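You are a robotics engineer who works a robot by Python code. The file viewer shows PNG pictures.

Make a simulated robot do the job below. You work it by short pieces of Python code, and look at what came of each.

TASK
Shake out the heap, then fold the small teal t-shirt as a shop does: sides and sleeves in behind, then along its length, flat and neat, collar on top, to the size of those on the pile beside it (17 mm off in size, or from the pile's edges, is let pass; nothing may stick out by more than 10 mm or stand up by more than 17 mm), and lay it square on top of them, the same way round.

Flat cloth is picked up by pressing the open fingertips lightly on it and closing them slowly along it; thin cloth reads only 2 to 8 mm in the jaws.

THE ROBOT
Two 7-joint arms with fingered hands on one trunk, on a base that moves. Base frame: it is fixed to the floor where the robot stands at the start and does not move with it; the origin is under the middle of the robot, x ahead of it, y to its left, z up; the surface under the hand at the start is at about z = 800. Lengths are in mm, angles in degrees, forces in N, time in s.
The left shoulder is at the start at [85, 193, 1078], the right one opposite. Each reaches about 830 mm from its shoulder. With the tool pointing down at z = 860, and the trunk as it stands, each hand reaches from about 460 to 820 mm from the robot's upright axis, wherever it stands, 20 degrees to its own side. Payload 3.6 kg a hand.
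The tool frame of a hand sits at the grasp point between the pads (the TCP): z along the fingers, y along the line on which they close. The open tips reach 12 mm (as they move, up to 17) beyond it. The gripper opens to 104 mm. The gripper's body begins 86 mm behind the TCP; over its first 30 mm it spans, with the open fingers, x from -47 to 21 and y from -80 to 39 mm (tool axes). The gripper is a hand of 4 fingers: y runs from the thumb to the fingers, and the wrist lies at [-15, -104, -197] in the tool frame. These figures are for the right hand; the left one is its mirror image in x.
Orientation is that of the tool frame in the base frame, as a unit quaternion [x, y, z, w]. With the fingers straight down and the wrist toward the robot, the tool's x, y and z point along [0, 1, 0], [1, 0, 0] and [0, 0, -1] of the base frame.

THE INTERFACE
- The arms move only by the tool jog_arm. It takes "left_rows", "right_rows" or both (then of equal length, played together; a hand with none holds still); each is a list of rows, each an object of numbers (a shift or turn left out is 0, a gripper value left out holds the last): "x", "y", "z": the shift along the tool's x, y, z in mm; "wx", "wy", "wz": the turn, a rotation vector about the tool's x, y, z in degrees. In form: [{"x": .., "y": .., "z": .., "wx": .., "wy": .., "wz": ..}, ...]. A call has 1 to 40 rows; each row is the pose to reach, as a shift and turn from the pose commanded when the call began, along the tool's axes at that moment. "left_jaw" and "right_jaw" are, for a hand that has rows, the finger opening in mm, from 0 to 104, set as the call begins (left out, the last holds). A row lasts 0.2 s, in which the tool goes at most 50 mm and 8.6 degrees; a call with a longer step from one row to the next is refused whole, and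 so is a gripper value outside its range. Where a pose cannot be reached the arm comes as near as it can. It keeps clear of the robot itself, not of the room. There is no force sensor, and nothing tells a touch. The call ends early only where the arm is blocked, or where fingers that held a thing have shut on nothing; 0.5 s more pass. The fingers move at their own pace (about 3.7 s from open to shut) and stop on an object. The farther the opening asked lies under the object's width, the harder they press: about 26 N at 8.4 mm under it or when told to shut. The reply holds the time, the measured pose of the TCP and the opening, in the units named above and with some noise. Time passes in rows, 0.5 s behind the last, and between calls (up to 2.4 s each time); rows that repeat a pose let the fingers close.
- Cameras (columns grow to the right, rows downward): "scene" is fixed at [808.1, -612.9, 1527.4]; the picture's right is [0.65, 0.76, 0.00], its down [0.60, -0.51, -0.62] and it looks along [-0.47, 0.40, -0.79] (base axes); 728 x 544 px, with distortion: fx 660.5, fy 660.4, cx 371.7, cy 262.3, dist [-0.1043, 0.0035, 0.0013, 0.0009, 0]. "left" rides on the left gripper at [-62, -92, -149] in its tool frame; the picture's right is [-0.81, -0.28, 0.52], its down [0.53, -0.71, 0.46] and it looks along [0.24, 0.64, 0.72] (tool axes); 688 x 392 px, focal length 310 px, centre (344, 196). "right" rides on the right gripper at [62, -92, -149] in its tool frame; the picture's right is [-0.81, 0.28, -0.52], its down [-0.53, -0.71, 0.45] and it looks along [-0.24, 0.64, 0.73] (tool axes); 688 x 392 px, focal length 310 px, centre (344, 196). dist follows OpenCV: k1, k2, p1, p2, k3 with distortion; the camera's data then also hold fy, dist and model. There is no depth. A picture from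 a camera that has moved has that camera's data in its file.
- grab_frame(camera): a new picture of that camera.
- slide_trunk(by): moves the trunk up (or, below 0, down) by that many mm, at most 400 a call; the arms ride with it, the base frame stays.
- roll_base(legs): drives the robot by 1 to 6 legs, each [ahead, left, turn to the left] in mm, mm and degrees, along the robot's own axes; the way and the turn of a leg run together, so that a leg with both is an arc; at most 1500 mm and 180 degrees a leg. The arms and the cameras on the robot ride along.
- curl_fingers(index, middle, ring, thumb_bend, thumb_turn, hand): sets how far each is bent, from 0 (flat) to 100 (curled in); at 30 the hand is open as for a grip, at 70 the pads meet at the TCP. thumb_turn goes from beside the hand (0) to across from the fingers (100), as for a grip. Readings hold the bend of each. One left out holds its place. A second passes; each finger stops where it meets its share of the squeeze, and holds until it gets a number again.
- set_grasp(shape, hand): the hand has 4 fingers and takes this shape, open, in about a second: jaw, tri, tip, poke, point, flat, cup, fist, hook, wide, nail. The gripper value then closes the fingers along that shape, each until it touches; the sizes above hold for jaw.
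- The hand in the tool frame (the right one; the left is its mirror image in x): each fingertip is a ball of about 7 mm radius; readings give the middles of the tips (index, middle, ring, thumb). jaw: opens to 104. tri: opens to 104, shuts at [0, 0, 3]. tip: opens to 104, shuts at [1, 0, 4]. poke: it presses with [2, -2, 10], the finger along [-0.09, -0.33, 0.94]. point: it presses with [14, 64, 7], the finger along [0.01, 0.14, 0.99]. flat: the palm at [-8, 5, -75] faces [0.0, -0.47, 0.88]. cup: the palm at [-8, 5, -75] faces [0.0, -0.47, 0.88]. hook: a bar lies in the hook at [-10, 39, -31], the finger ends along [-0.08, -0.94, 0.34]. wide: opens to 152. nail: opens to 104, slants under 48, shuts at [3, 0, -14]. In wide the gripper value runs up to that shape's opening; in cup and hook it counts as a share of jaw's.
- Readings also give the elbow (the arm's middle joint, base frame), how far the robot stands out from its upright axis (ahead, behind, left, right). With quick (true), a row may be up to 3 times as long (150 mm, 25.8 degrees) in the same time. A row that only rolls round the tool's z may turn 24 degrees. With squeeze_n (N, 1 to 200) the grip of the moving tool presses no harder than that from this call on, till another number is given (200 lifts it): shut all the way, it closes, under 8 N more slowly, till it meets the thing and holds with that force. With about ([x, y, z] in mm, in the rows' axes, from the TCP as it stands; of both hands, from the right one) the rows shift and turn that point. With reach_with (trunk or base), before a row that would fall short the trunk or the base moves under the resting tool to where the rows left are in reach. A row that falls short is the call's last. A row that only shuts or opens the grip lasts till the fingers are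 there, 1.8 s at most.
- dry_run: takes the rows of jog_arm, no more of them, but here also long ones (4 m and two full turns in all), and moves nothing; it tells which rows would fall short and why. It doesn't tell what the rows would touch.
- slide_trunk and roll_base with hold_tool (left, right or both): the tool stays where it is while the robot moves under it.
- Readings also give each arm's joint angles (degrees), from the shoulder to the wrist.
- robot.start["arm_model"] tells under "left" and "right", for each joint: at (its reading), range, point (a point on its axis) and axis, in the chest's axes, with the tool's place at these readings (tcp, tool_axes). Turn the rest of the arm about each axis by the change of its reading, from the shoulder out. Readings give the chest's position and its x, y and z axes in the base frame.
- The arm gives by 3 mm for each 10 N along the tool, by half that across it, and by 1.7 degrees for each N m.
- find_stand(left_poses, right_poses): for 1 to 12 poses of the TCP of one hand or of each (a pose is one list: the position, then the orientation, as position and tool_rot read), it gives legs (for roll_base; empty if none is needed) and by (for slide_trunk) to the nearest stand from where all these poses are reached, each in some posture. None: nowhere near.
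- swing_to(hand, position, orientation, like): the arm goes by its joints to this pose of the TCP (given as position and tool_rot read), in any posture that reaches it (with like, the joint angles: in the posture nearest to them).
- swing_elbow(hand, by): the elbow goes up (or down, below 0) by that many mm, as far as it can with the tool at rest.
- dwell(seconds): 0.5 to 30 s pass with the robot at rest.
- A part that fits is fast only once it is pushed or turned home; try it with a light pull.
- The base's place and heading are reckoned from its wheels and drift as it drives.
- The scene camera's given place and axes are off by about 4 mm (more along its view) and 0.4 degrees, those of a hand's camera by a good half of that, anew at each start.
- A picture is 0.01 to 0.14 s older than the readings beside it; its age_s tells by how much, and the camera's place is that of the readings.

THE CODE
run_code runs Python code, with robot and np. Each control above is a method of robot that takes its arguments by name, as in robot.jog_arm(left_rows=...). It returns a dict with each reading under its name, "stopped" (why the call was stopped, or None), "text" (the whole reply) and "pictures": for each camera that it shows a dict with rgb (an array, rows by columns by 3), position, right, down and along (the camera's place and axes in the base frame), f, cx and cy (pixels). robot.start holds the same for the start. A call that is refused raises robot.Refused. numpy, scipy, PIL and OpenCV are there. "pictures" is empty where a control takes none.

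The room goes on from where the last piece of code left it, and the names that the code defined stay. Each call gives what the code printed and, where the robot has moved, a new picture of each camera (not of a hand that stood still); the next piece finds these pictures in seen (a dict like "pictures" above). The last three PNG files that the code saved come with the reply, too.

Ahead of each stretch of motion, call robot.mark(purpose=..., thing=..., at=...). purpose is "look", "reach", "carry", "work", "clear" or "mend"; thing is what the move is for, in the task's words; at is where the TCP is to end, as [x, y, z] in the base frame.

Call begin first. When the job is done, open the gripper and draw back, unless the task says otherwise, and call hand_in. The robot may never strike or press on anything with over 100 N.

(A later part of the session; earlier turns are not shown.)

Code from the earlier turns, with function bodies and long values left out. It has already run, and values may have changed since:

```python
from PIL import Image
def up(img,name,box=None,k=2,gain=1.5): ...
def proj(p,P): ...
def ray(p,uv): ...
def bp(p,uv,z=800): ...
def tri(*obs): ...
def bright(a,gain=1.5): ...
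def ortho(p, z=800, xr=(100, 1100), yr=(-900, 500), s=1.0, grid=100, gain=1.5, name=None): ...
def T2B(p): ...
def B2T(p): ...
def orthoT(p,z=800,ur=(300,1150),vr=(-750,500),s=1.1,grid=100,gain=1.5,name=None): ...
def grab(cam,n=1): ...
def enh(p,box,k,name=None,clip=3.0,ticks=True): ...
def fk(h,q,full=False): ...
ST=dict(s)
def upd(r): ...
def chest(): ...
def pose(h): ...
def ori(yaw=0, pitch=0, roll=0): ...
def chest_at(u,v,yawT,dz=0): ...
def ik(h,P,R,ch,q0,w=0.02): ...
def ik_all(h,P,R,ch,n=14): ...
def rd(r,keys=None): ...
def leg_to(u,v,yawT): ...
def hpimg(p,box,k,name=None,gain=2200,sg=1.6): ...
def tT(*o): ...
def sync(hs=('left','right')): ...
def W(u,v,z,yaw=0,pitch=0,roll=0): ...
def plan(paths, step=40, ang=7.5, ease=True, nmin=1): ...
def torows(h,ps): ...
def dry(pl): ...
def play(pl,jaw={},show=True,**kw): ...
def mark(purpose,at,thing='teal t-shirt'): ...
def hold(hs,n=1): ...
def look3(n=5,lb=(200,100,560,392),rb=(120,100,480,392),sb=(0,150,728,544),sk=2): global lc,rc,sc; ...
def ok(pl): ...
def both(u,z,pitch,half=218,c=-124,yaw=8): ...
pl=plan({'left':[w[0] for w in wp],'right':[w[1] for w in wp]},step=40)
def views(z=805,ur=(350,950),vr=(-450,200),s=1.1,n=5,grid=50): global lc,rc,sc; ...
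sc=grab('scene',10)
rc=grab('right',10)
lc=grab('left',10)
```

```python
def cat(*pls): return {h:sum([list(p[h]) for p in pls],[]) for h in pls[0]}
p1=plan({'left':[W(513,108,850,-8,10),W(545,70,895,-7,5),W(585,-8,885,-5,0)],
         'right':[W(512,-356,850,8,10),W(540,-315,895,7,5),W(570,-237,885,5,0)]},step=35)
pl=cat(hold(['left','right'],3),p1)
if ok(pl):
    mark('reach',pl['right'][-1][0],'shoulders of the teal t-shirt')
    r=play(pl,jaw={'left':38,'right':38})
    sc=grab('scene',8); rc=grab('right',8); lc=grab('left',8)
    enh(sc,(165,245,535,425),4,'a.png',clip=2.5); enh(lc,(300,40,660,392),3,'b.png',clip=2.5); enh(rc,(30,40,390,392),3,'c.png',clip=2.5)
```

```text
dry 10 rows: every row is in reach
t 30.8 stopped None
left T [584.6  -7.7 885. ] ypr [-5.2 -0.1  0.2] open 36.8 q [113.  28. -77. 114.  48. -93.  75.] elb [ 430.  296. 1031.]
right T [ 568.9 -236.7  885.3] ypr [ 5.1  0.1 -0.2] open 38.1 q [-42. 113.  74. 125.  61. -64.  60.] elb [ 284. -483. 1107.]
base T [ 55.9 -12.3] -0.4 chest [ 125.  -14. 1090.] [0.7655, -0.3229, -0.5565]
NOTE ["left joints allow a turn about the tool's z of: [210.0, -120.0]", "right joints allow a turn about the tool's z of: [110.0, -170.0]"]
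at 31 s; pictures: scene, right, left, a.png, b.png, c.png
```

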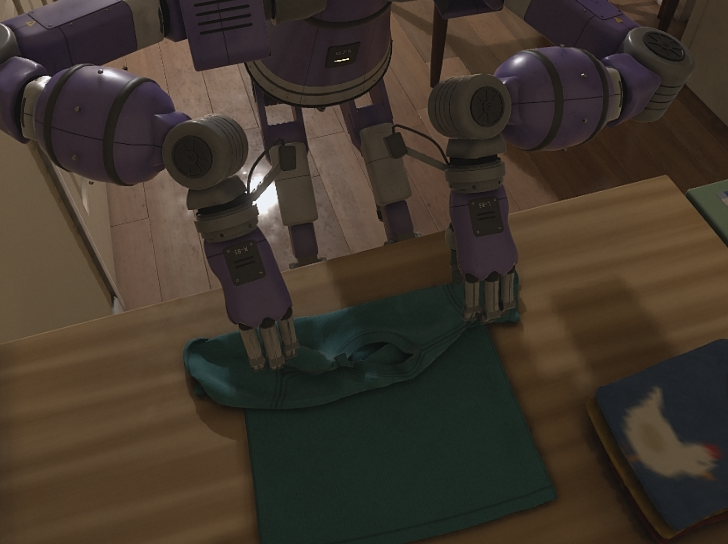

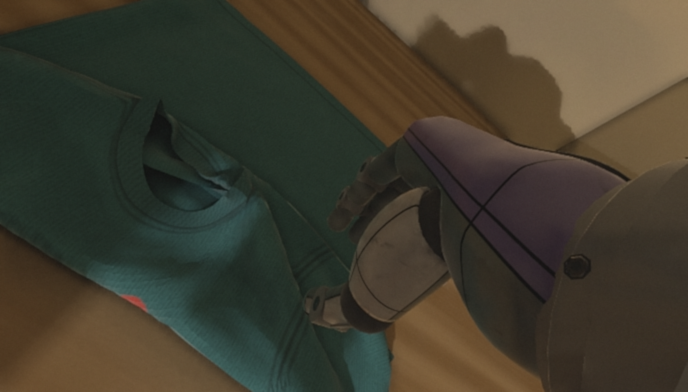

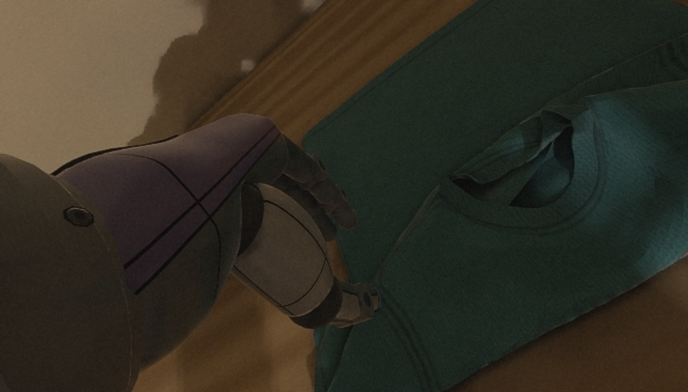

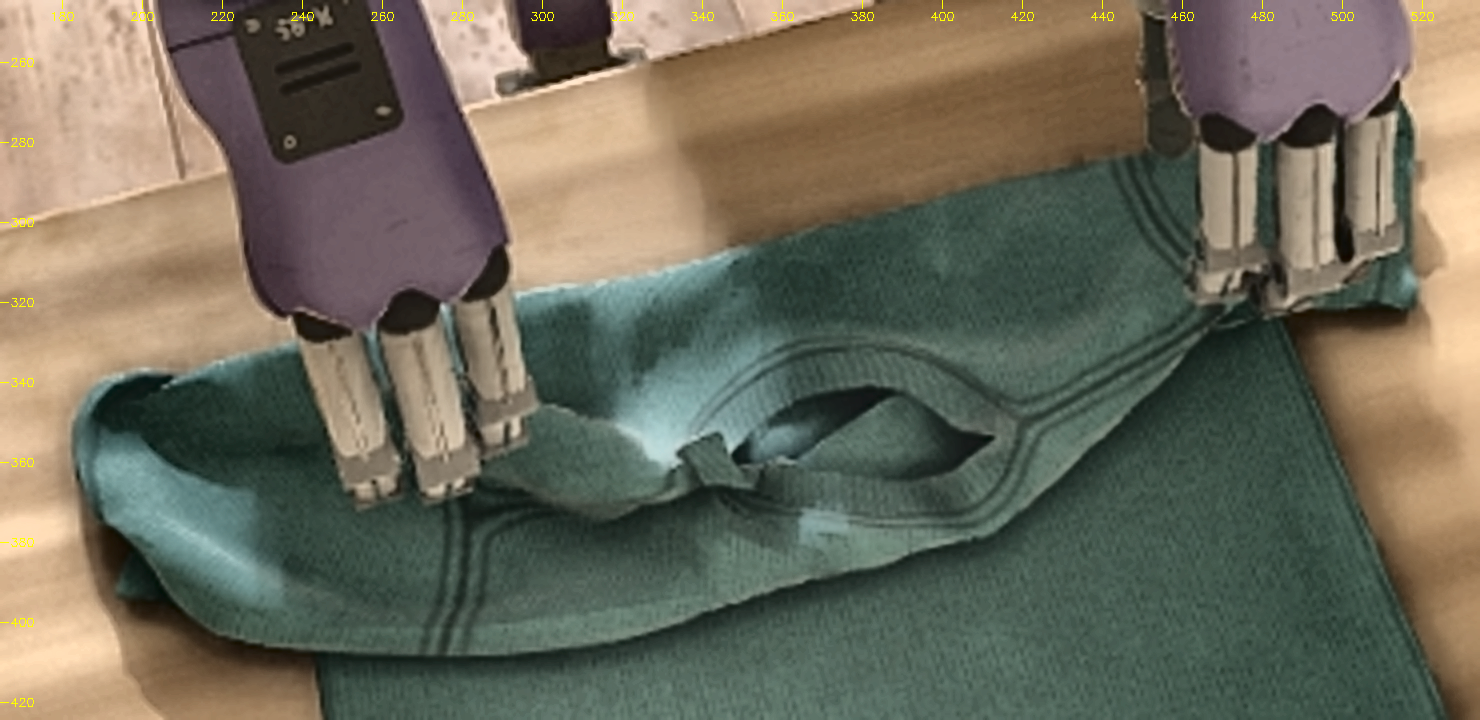

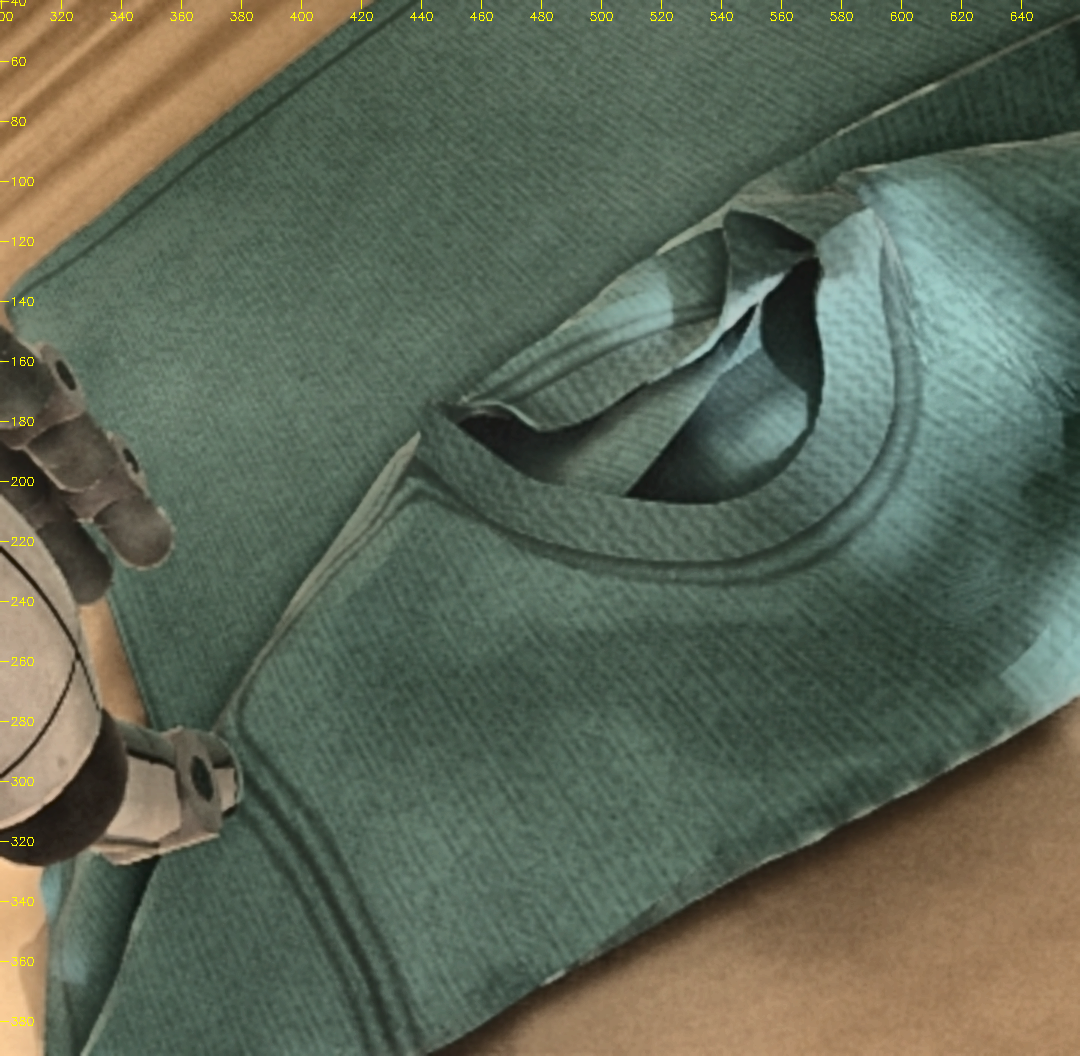

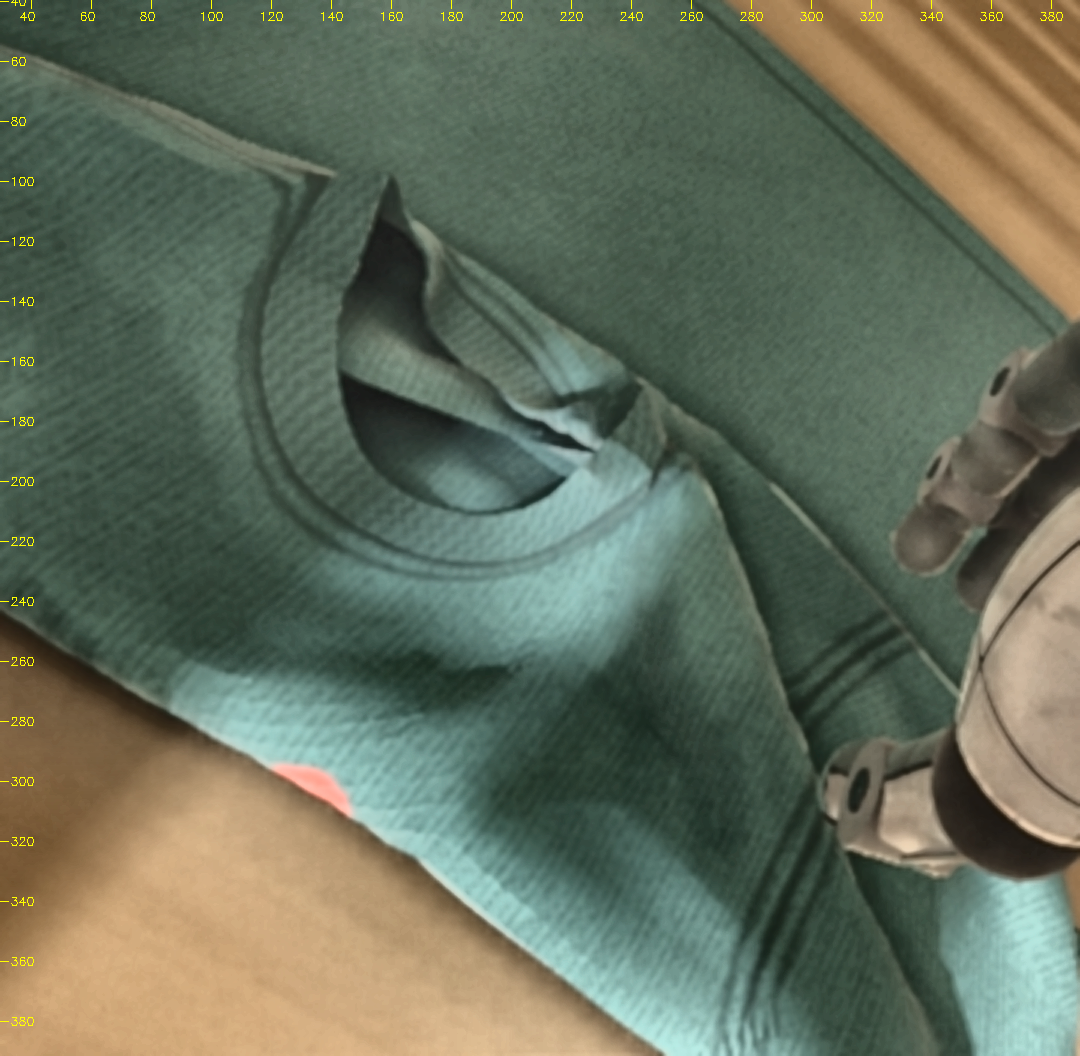

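```python
print('L neck base',tT((lc,(437,195)),(rc,(133,100))),tT((lc,(437,195)),(rc,(133,100)),(sc,(419,351))))
print('L neck tip',tT((lc,(452,174)),(rc,(159,98))),tT((lc,(452,174)),(rc,(159,98)),(sc,(413,353))))
print('L junction',[B2T(bp(lc,(377,279),z)).round() for z in(815,820,825,830)])
print('R ridge',[B2T(bp(rc,(300,305),z)).round() for z in(815,820,825,830)],[B2T(bp(sc,(279,372),z)).round() for z in(810,815,820)])
print('R bulge',tT((sc,(275,405)),(rc,(331,250))))
```

```text
L neck base (array([607.7, -72.5, 838.6]), array([2.5, 2.5])) (array([609.1, -73.7, 836.1]), array([2.8, 3.4, 3.5]))
L neck tip (array([608.4, -88.1, 852.5]), array([0.1, 0.1])) (array([613.8, -87.2, 845.4]), array([2.1, 2.5, 1.4]))
L junction [array([595.,   2., 815.]), array([593.,   1., 820.]), array([590.,  -1., 825.]), array([588.,  -2., 830.])]
R ridge [array([ 560., -249.,  815.]), array([ 558., -247.,  820.]), array([ 556., -246.,  825.]), array([ 554., -244.,  830.])] [array([ 571., -244.,  810.]), array([ 573., -245.,  815.]), array([ 576., -245.,  820.])]
R bulge (array([ 615. , -256.1,  812.9]), array([3.4, 3.4]))
at 31 s; pictures: none, as the robot has not moved
```

```python
pl=plan({'left':[W(593,-12,850,0),W(594,-12,820.5,0)],'right':[W(576,-236,850,0),W(577,-236,819.5,0)]},step=25)
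if ok(pl):
    mark('reach',pl['right'][-1][0],'shoulders of the teal t-shirt')
    r=play(pl,show=False)
    r=play(hold(['left','right'],1),jaw={'left':0,'right':0}); print(ST['left_fingertips'],ST['right_fingertips'])
    look3(sb=(165,245,535,425),sk=3)
    pl=plan({'left':[W(570,-9,858,-4,0),W(510,-4,878,-14,-3),W(465,0,858,-22,-8),W(440,2,830,-26,-10)],
             'right':[W(556,-237,858,4,0),W(498,-238,878,14,-3),W(453,-238,858,24,-8),W(428,-238,830,30,-10)]},step=28)
    ok(pl)
```

```text
dry 4 rows: every row is in reach
NOTE ["left joints allow a turn about the tool's z of: [210.0, -110.0]", "right joints allow a turn about the tool's z of: [100.0, -160.0]"]
t 34.3 stopped None
left T [593.7 -11.2 821.2] ypr [-0.  -0.2  0.1] open 0.0 q [108.  26. -83. 110.  40. -90.  81.] elb [ 428.  285. 1000.]
right T [ 575.1 -235.9  820.2] ypr [ 0.4 -0.2  0.1] open 0.0 q [-47. 117.  67. 122.  49. -60.  73.] elb [ 303. -475. 1093.]
base T [ 55.9 -12.3] -0.4 chest [ 125.  -14. 1089.] [0.7652, -0.3228, -0.5569]
NOTE ["left joints allow a turn about the tool's z of: [210.0, -110.0]", "right joints allow a turn about the tool's z of: [100.0, -160.0]"]
[[-8.0, 4.2, 3.6], [9.4, -0.3, 4.2], [26.9, 0.7, 1.2], [-0.1, -8.1, 3.9]] [[6.2, 2.9, 3.9], [-13.1, -0.6, 3.0], [-28.0, 0.0, 1.2], [-0.6, -7.1, 4.1]]
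dry 9 rows: every row is in reach
at 34 s; pictures: scene, right, left, a.png, b.png
```

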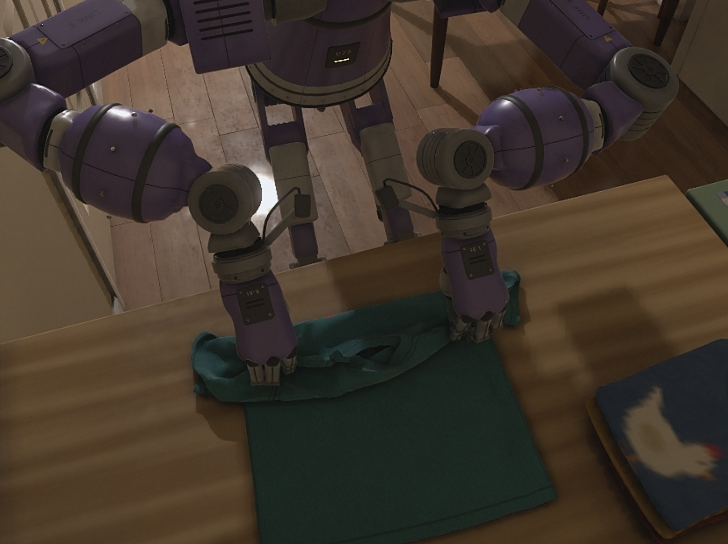

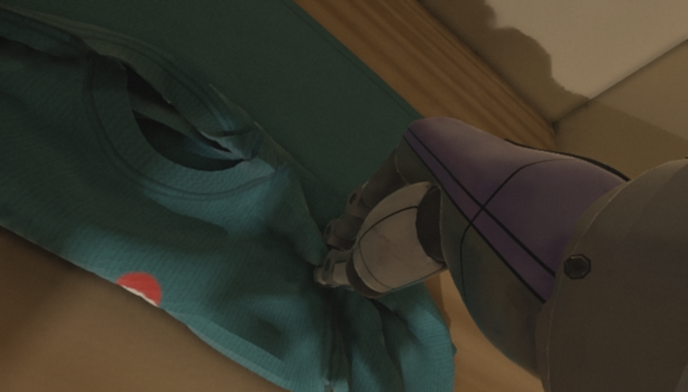

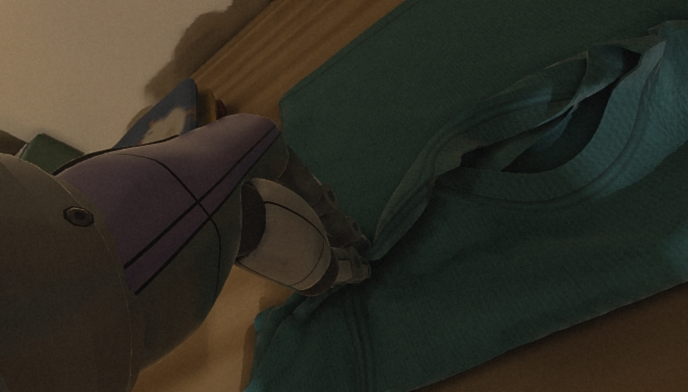

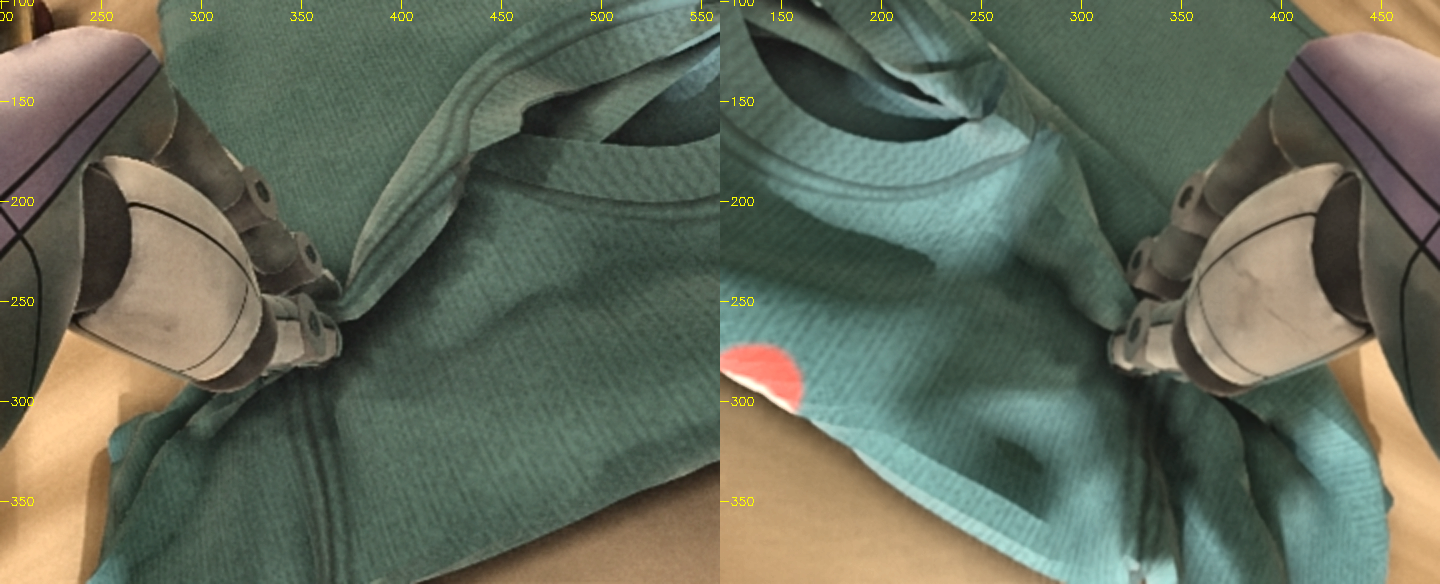

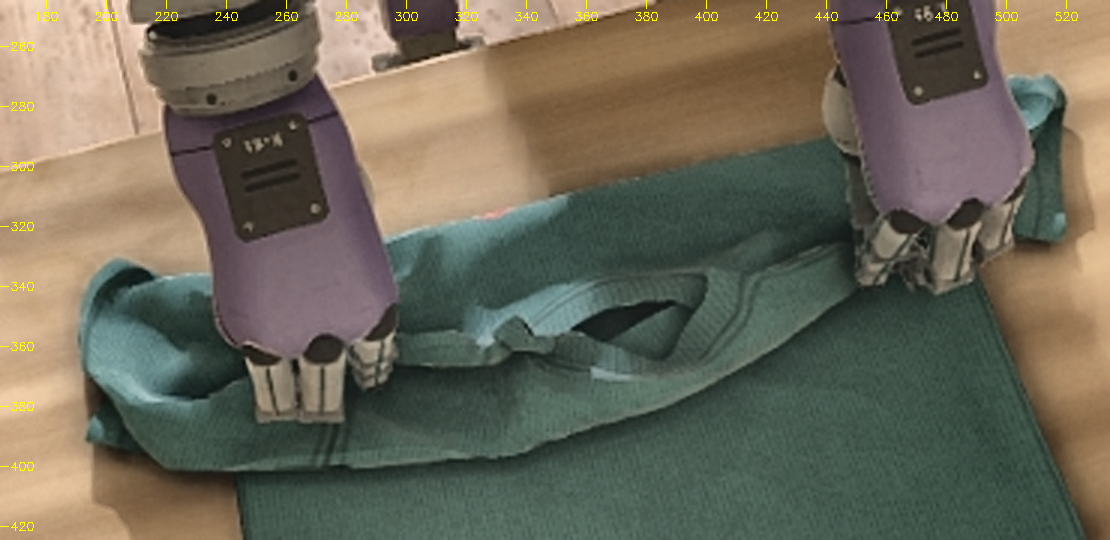

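```python
mark('work',pl['right'][-1][0],'teal t-shirt: turn the yoke out flat')
r=play(pl); print(ST['left_fingertips'],ST['right_fingertips'],ST['stands out'])
views(ur=(330,880),vr=(-420,180))
```

```text
t 36.6 stopped None
left T [439.6   2.9 830.2] ypr [-26.3 -10.    0.1] open 0.0 q [107.  35. -82. 136.  54. -91.  71.] elb [ 405.  332. 1004.]
right T [ 426.1 -238.3  830.9] ypr [ 30.  -10.   -0.1] open 0.0 q [-37.  97.  62. 142.  69. -59.  34.] elb [ 202. -514. 1086.]
base T [ 55.9 -12.3] -0.4 chest [ 125.  -14. 1090.] [0.7654, -0.3228, -0.5567]
NOTE ["left joints allow a turn about the tool's z of: [230.0, -100.0]", "right joints allow a turn about the tool's z of: [0.0, -220.0]"]
[[-6.8, 2.8, 4.4], [10.2, 0.9, 4.1], [26.9, 0.7, 1.2], [0.0, -9.3, 3.7]] [[6.2, 2.9, 3.9], [-13.1, -0.6, 3.0], [-28.0, 0.0, 1.2], [-0.9, -8.1, 4.0]] [450.0, 280.0, 410.0, 570.0]
at 37 s; pictures: scene, right, left, a.png, b.png
```

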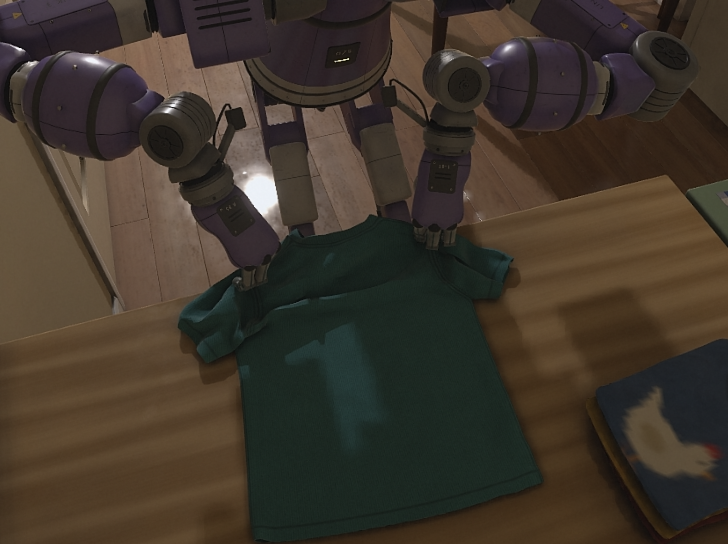

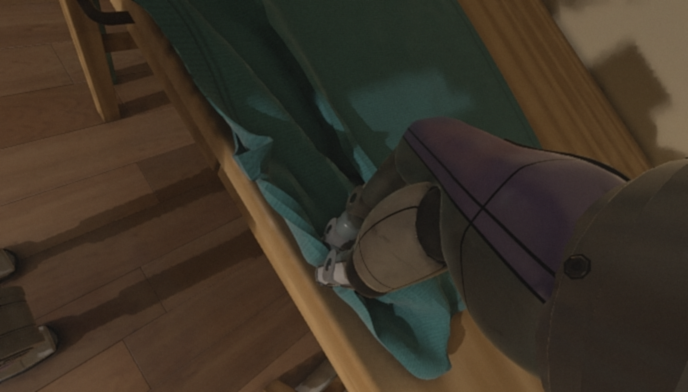

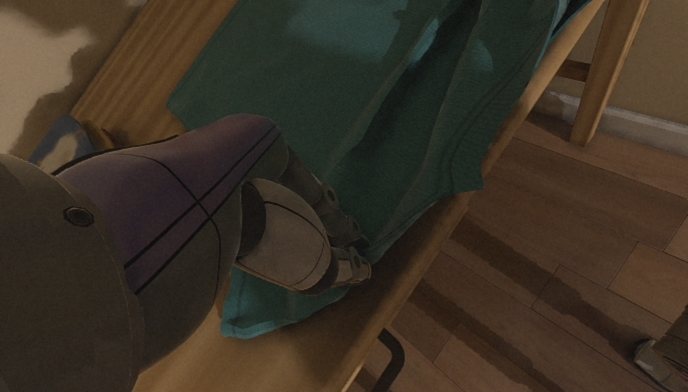

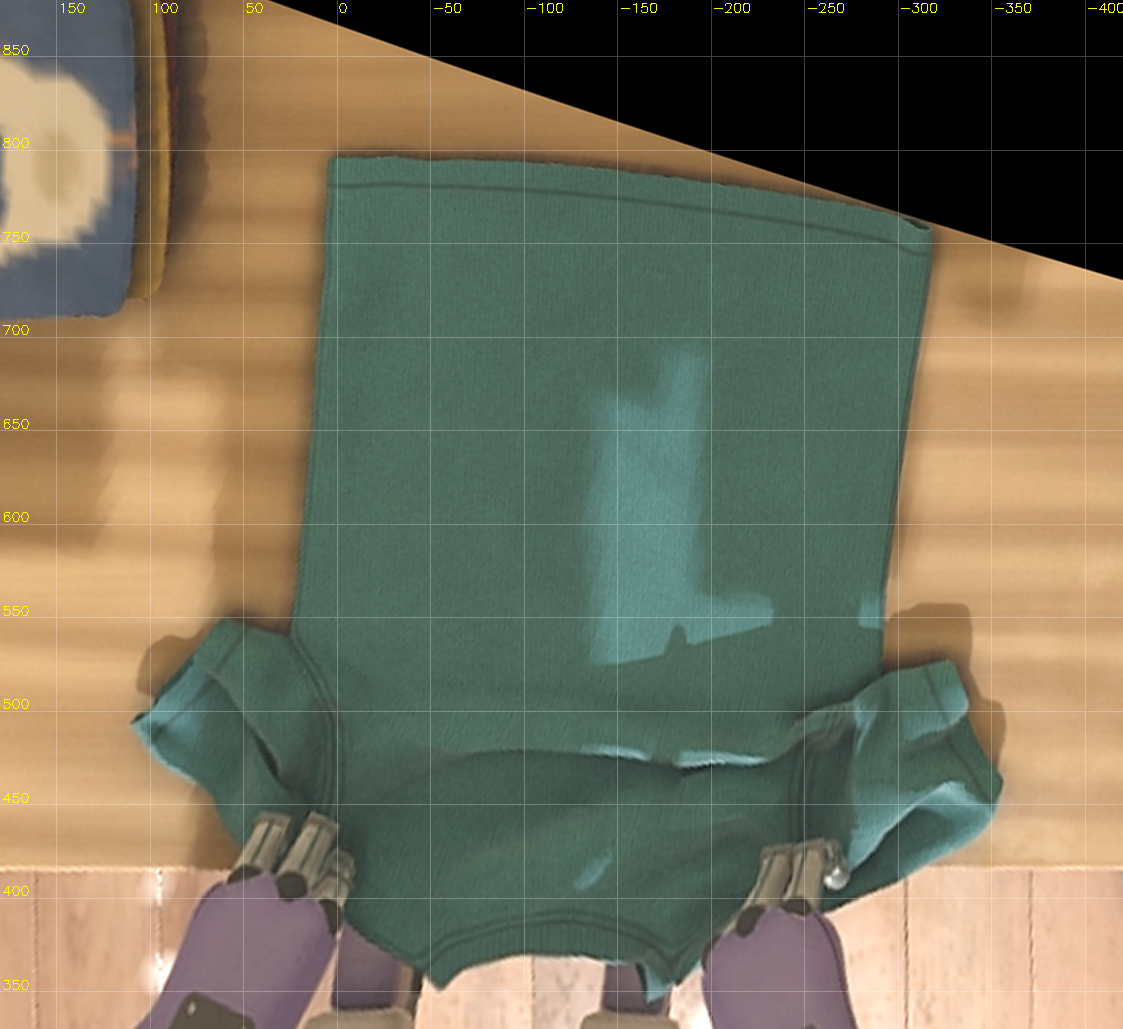

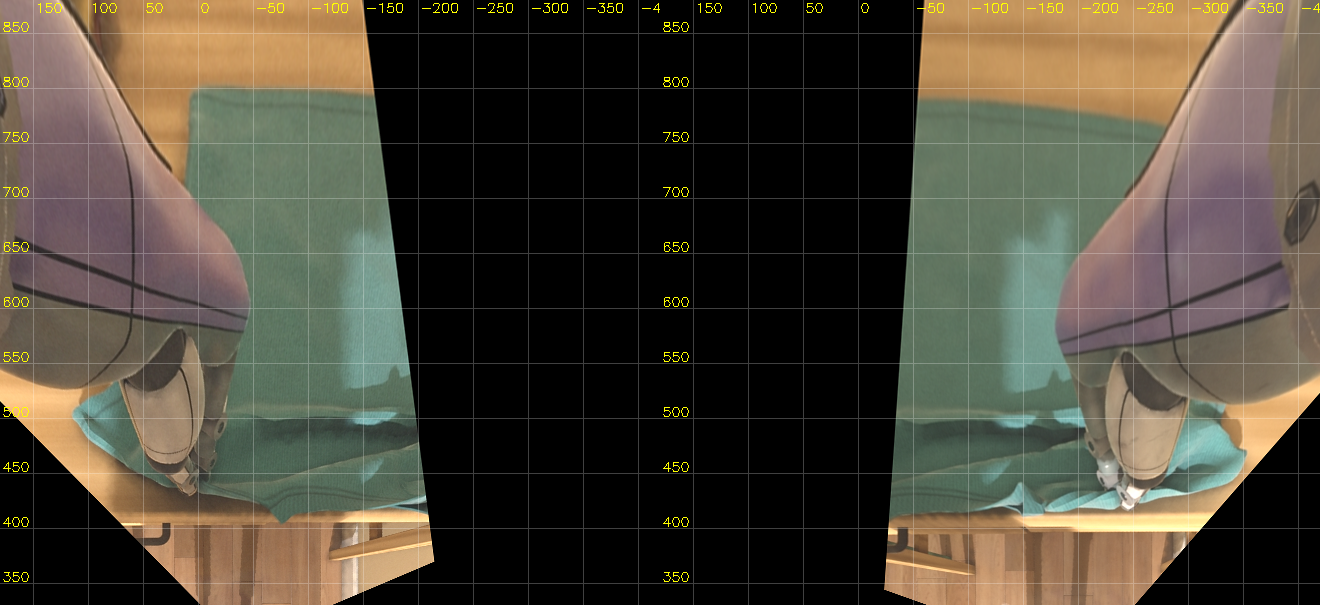

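```python
sc=grab('scene',10); rc=grab('right',10); lc=grab('left',10)
enh(sc,(165,195,535,385),4,'a.png',clip=2.5); enh(lc,(200,0,620,350),3,'b.png',clip=2.5); enh(rc,(100,0,500,392),3,'c.png',clip=2.5)
print('neck L',tT((sc,(372,214)),(lc,(483,189))))
print('neck R',tT((sc,(292,231)),(rc,(273,139))))
```

```text
neck L (array([390.9, -64.1, 848. ]), array([1.2, 1.2]))
neck R (array([ 406. , -177.2,  872.9]), array([4.4, 4.4]))
at 37 s; pictures: a.png, b.png, c.png
```

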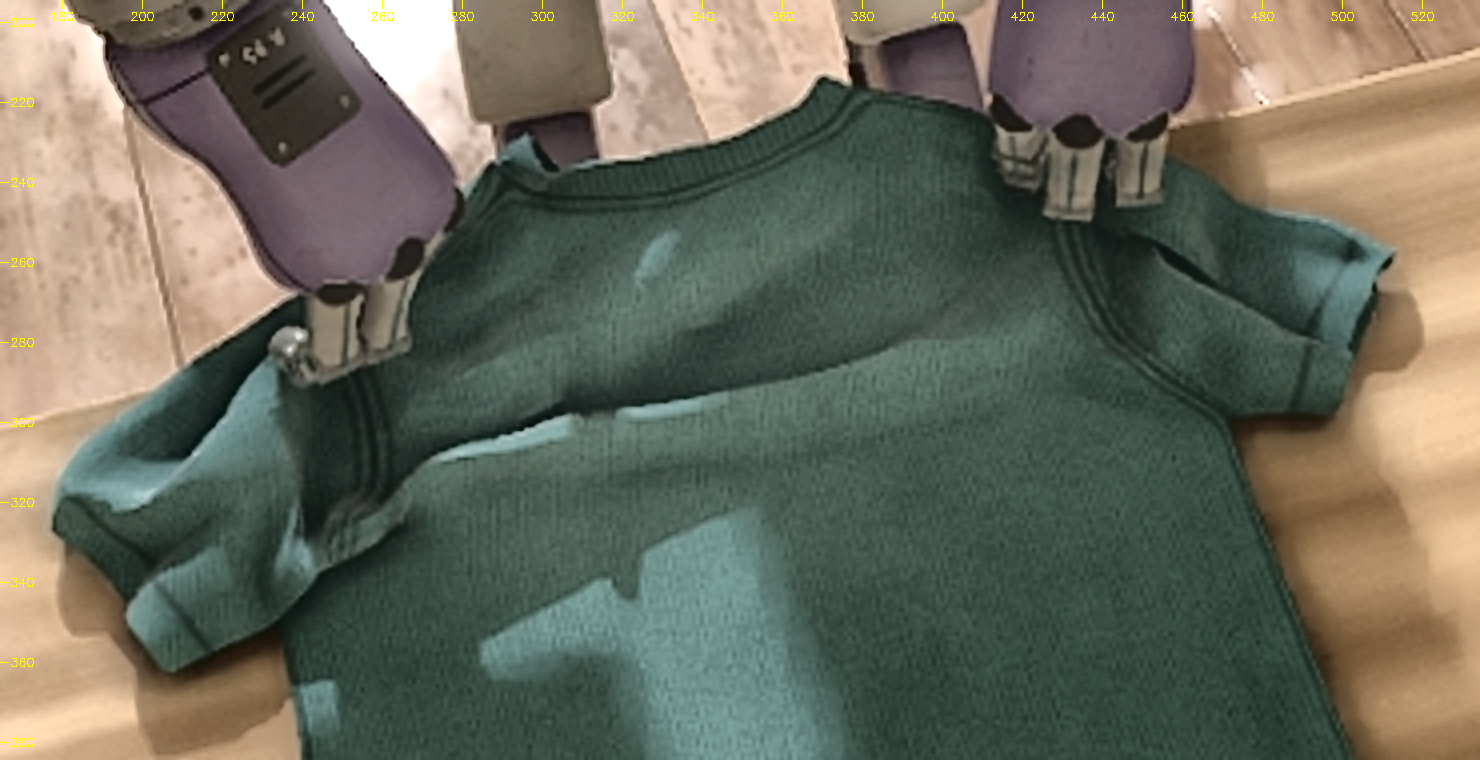

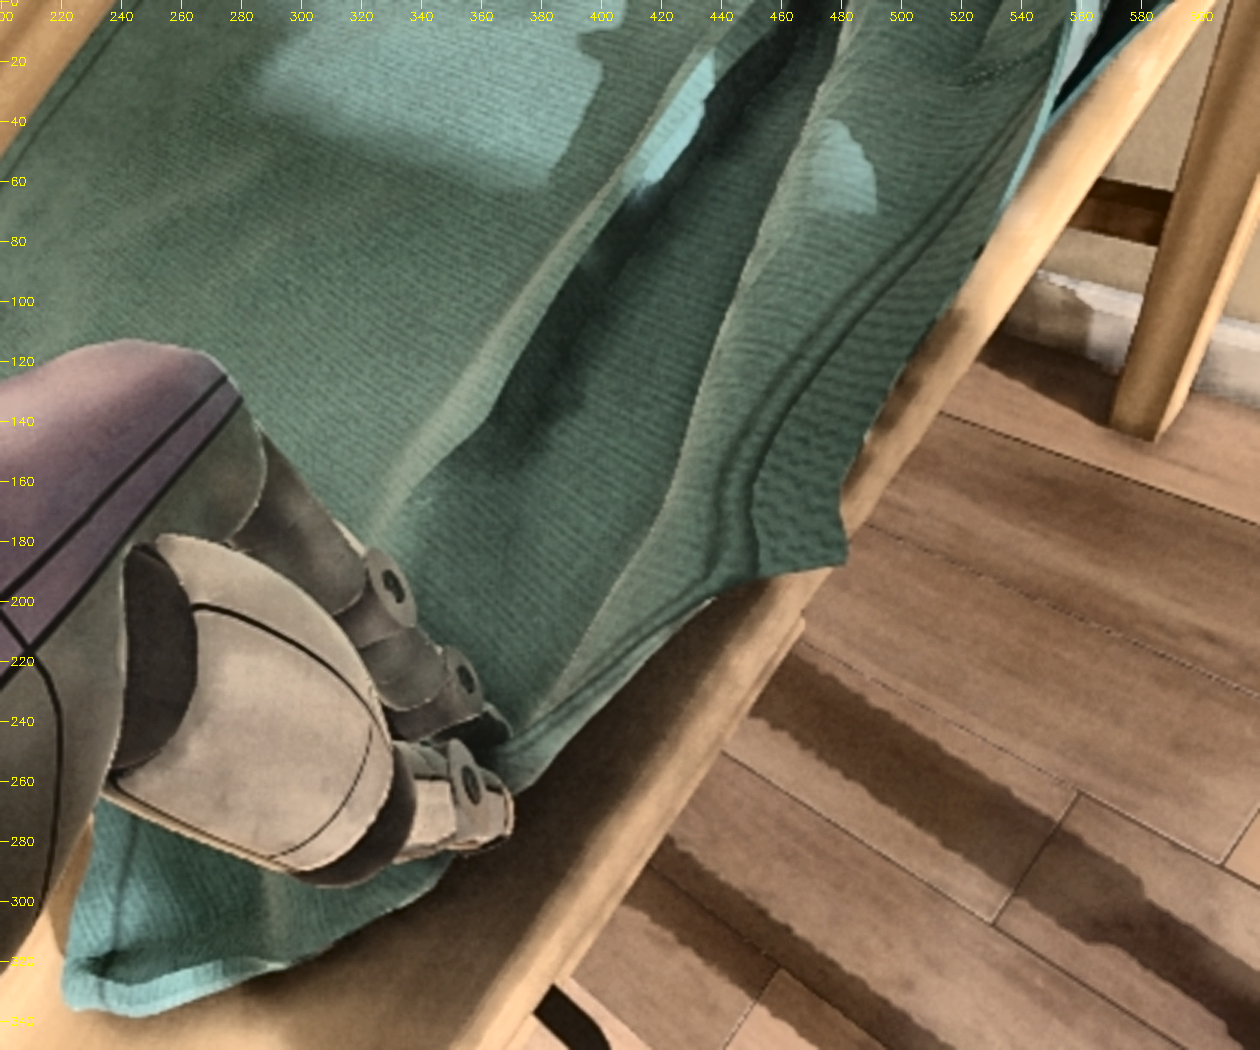

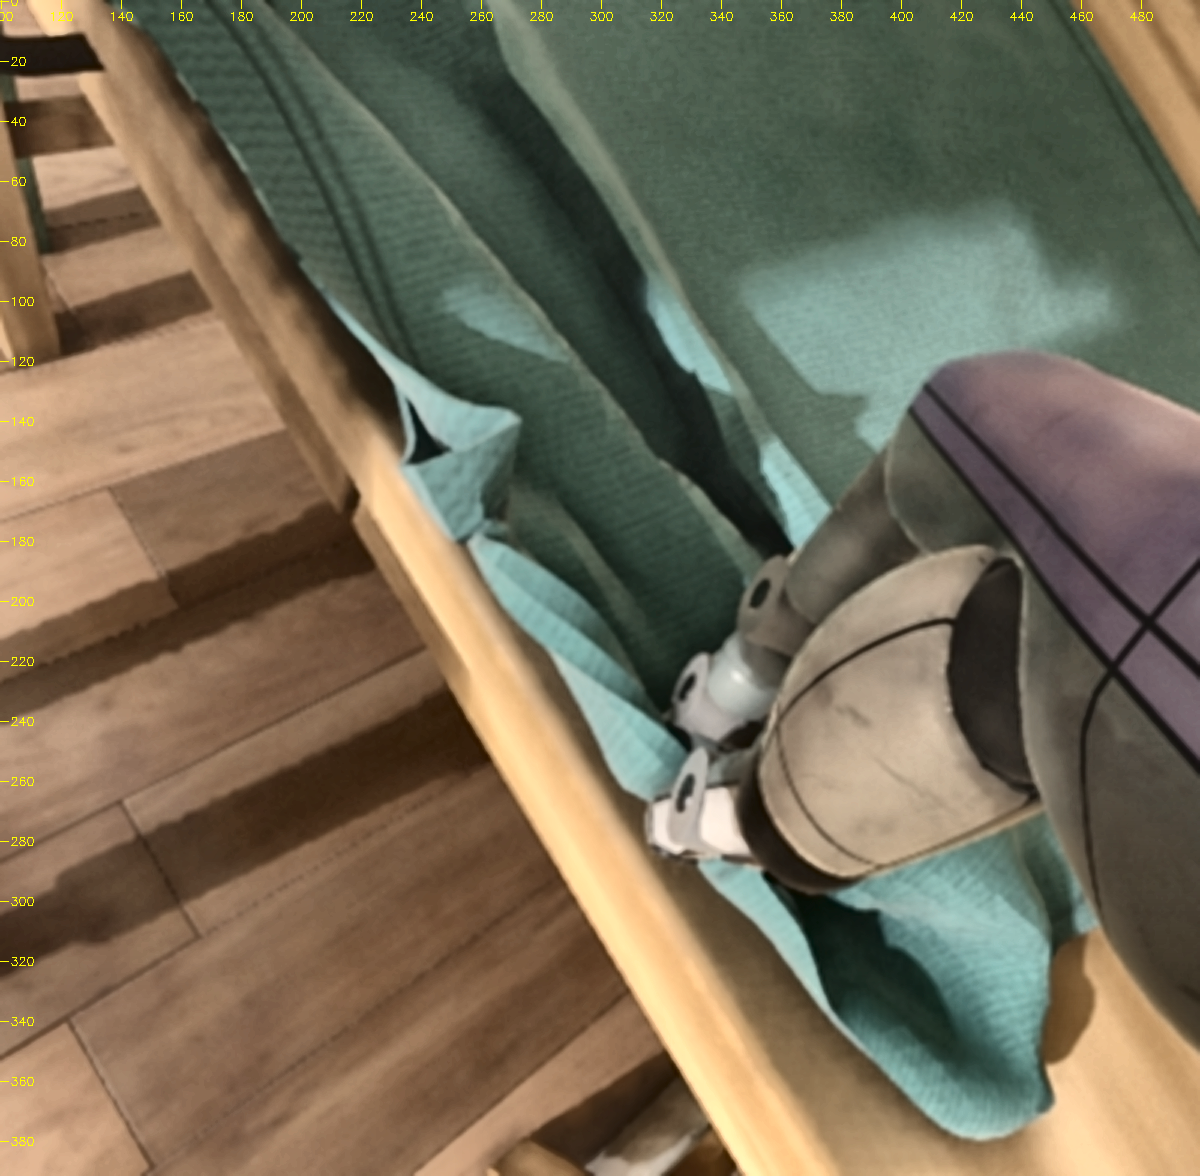

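```python
p1=plan({'left':[W(440,2,829,-22,-18),W(438,2,822.5,-20,-24),W(418,3,821.5,-20,-25),W(412,8,850,-22,-25),W(450,20,910,-30,-15)],
         'right':[W(432,-238,829,26,-18),W(434,-238,822.5,22,-24),W(400,-238,821.5,22,-25),W(396,-240,850,24,-25),W(450,-240,910,30,-15)]},step=20)
pl=cat(hold(['left','right'],2),p1)
if ok(pl):
    mark('work',pl['right'][-1][0],'teal t-shirt: smooth the back and let go')
    r=play(pl,jaw={'left':26,'right':26})
    views(ur=(330,880),vr=(-420,180))
```

```text
dry 13 rows: every row is in reach
t 41.0 stopped None
left T [450.3  20.8 910.8] ypr [-30.3 -15.3   0.3] open 25.8 q [115.  36. -70. 131.  75. -96.  61.] elb [ 412.  335. 1048.]
right T [ 448.8 -239.9  911.1] ypr [ 30.2 -15.2  -0. ] open 27.2 q [-27. 104.  70. 134.  90. -71.  28.] elb [ 232. -503. 1119.]
base T [ 55.9 -12.3] -0.4 chest [ 125.  -14. 1090.] [0.7653, -0.3229, -0.5568]
NOTE ["left joints allow a turn about the tool's z of: [220.0, -150.0]", "right joints allow a turn about the tool's z of: [130.0, -180.0]"]
at 41 s; pictures: scene, right, left, a.png, b.png
```

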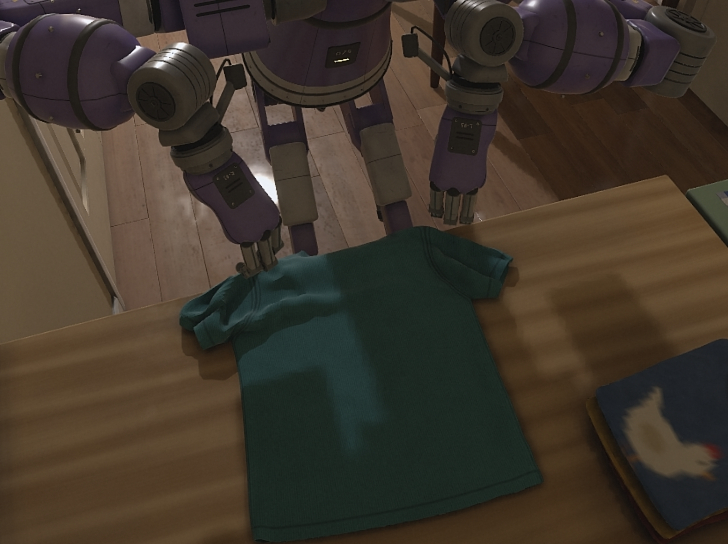

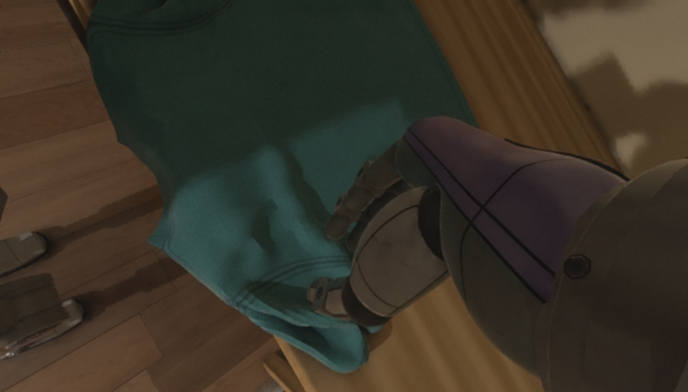

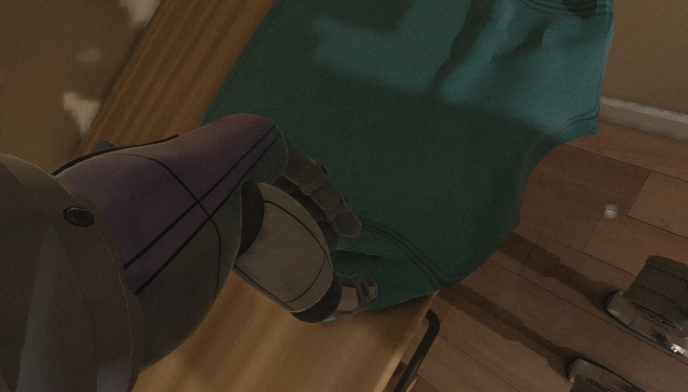

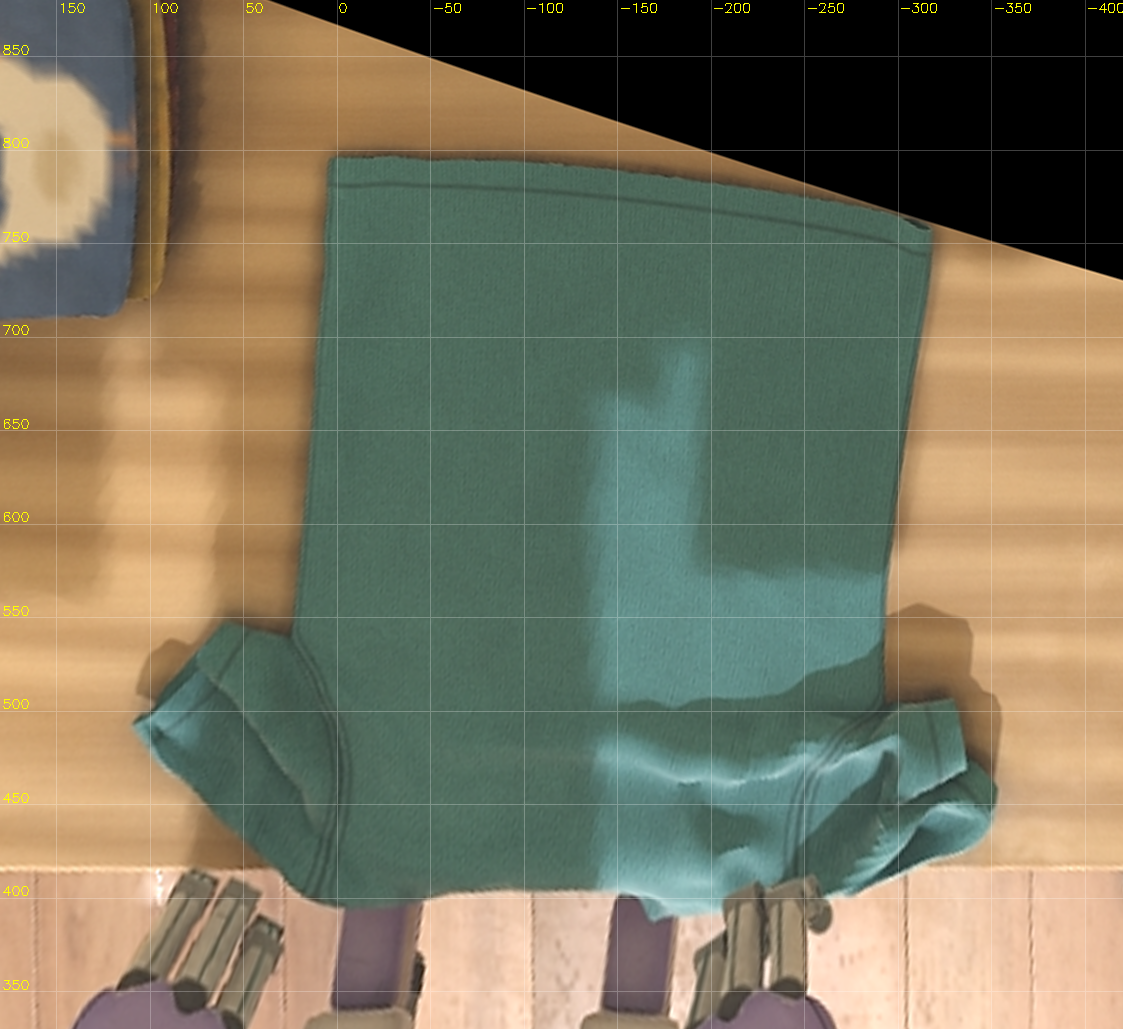

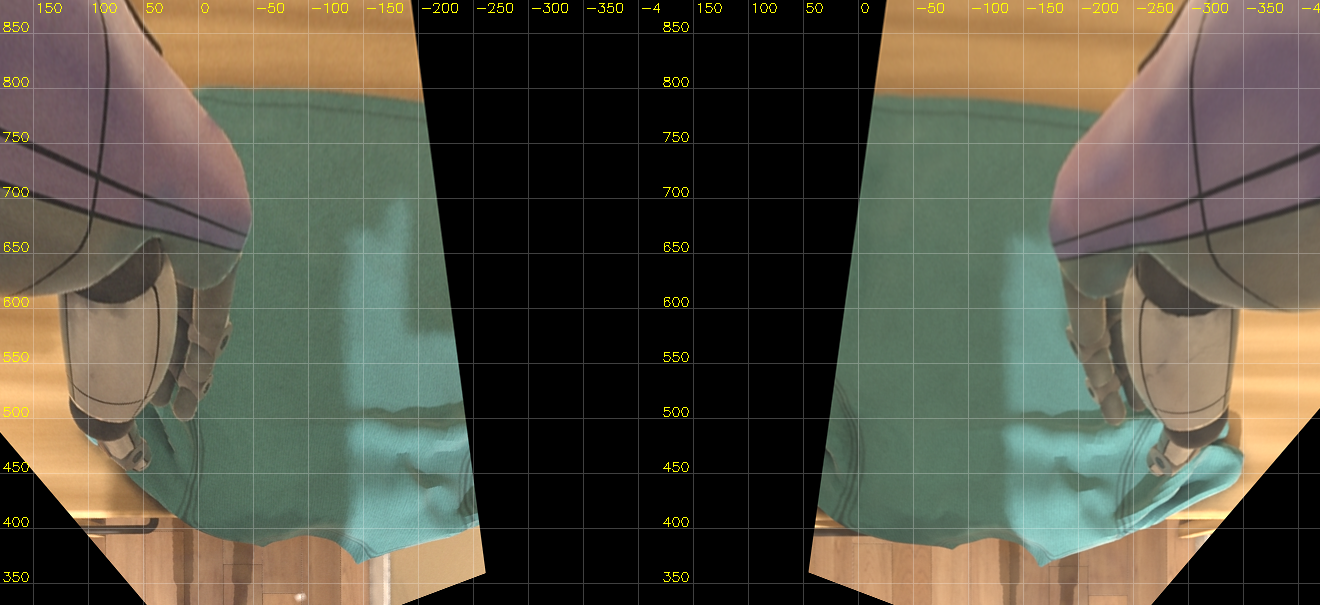

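```python
sc=grab('scene',10); rc=grab('right',10); lc=grab('left',10)
a=enh(sc,(165,235,365,385),4,clip=2.5); b=enh(sc,(400,200,540,350),4,clip=2.5); Image.fromarray(np.hstack([a,b])).save('a.png')
enh(lc,(300,0,660,350),3,'b.png',clip=2.5); enh(rc,(70,80,430,392),3,'c.png',clip=2.5)
print('neck L',tT((lc,(521,224)),(rc,(118,141))))
print('neck R',tT((lc,(597,134)),(rc,(148,242)),(sc,(305,250))))
print('R sleeve tip',tT((sc,(179,322)),(rc,(368,360))))
```

```text
neck L (array([382.5, -65.8, 763. ]), array([0.3, 0.3]))
neck R (array([ 364.8, -160.4,  774. ]), array([2. , 1.2, 1.1]))
R sleeve tip (array([ 463.9, -349. ,  814.6]), array([3., 3.]))
at 41 s; pictures: a.png, b.png, c.png
```

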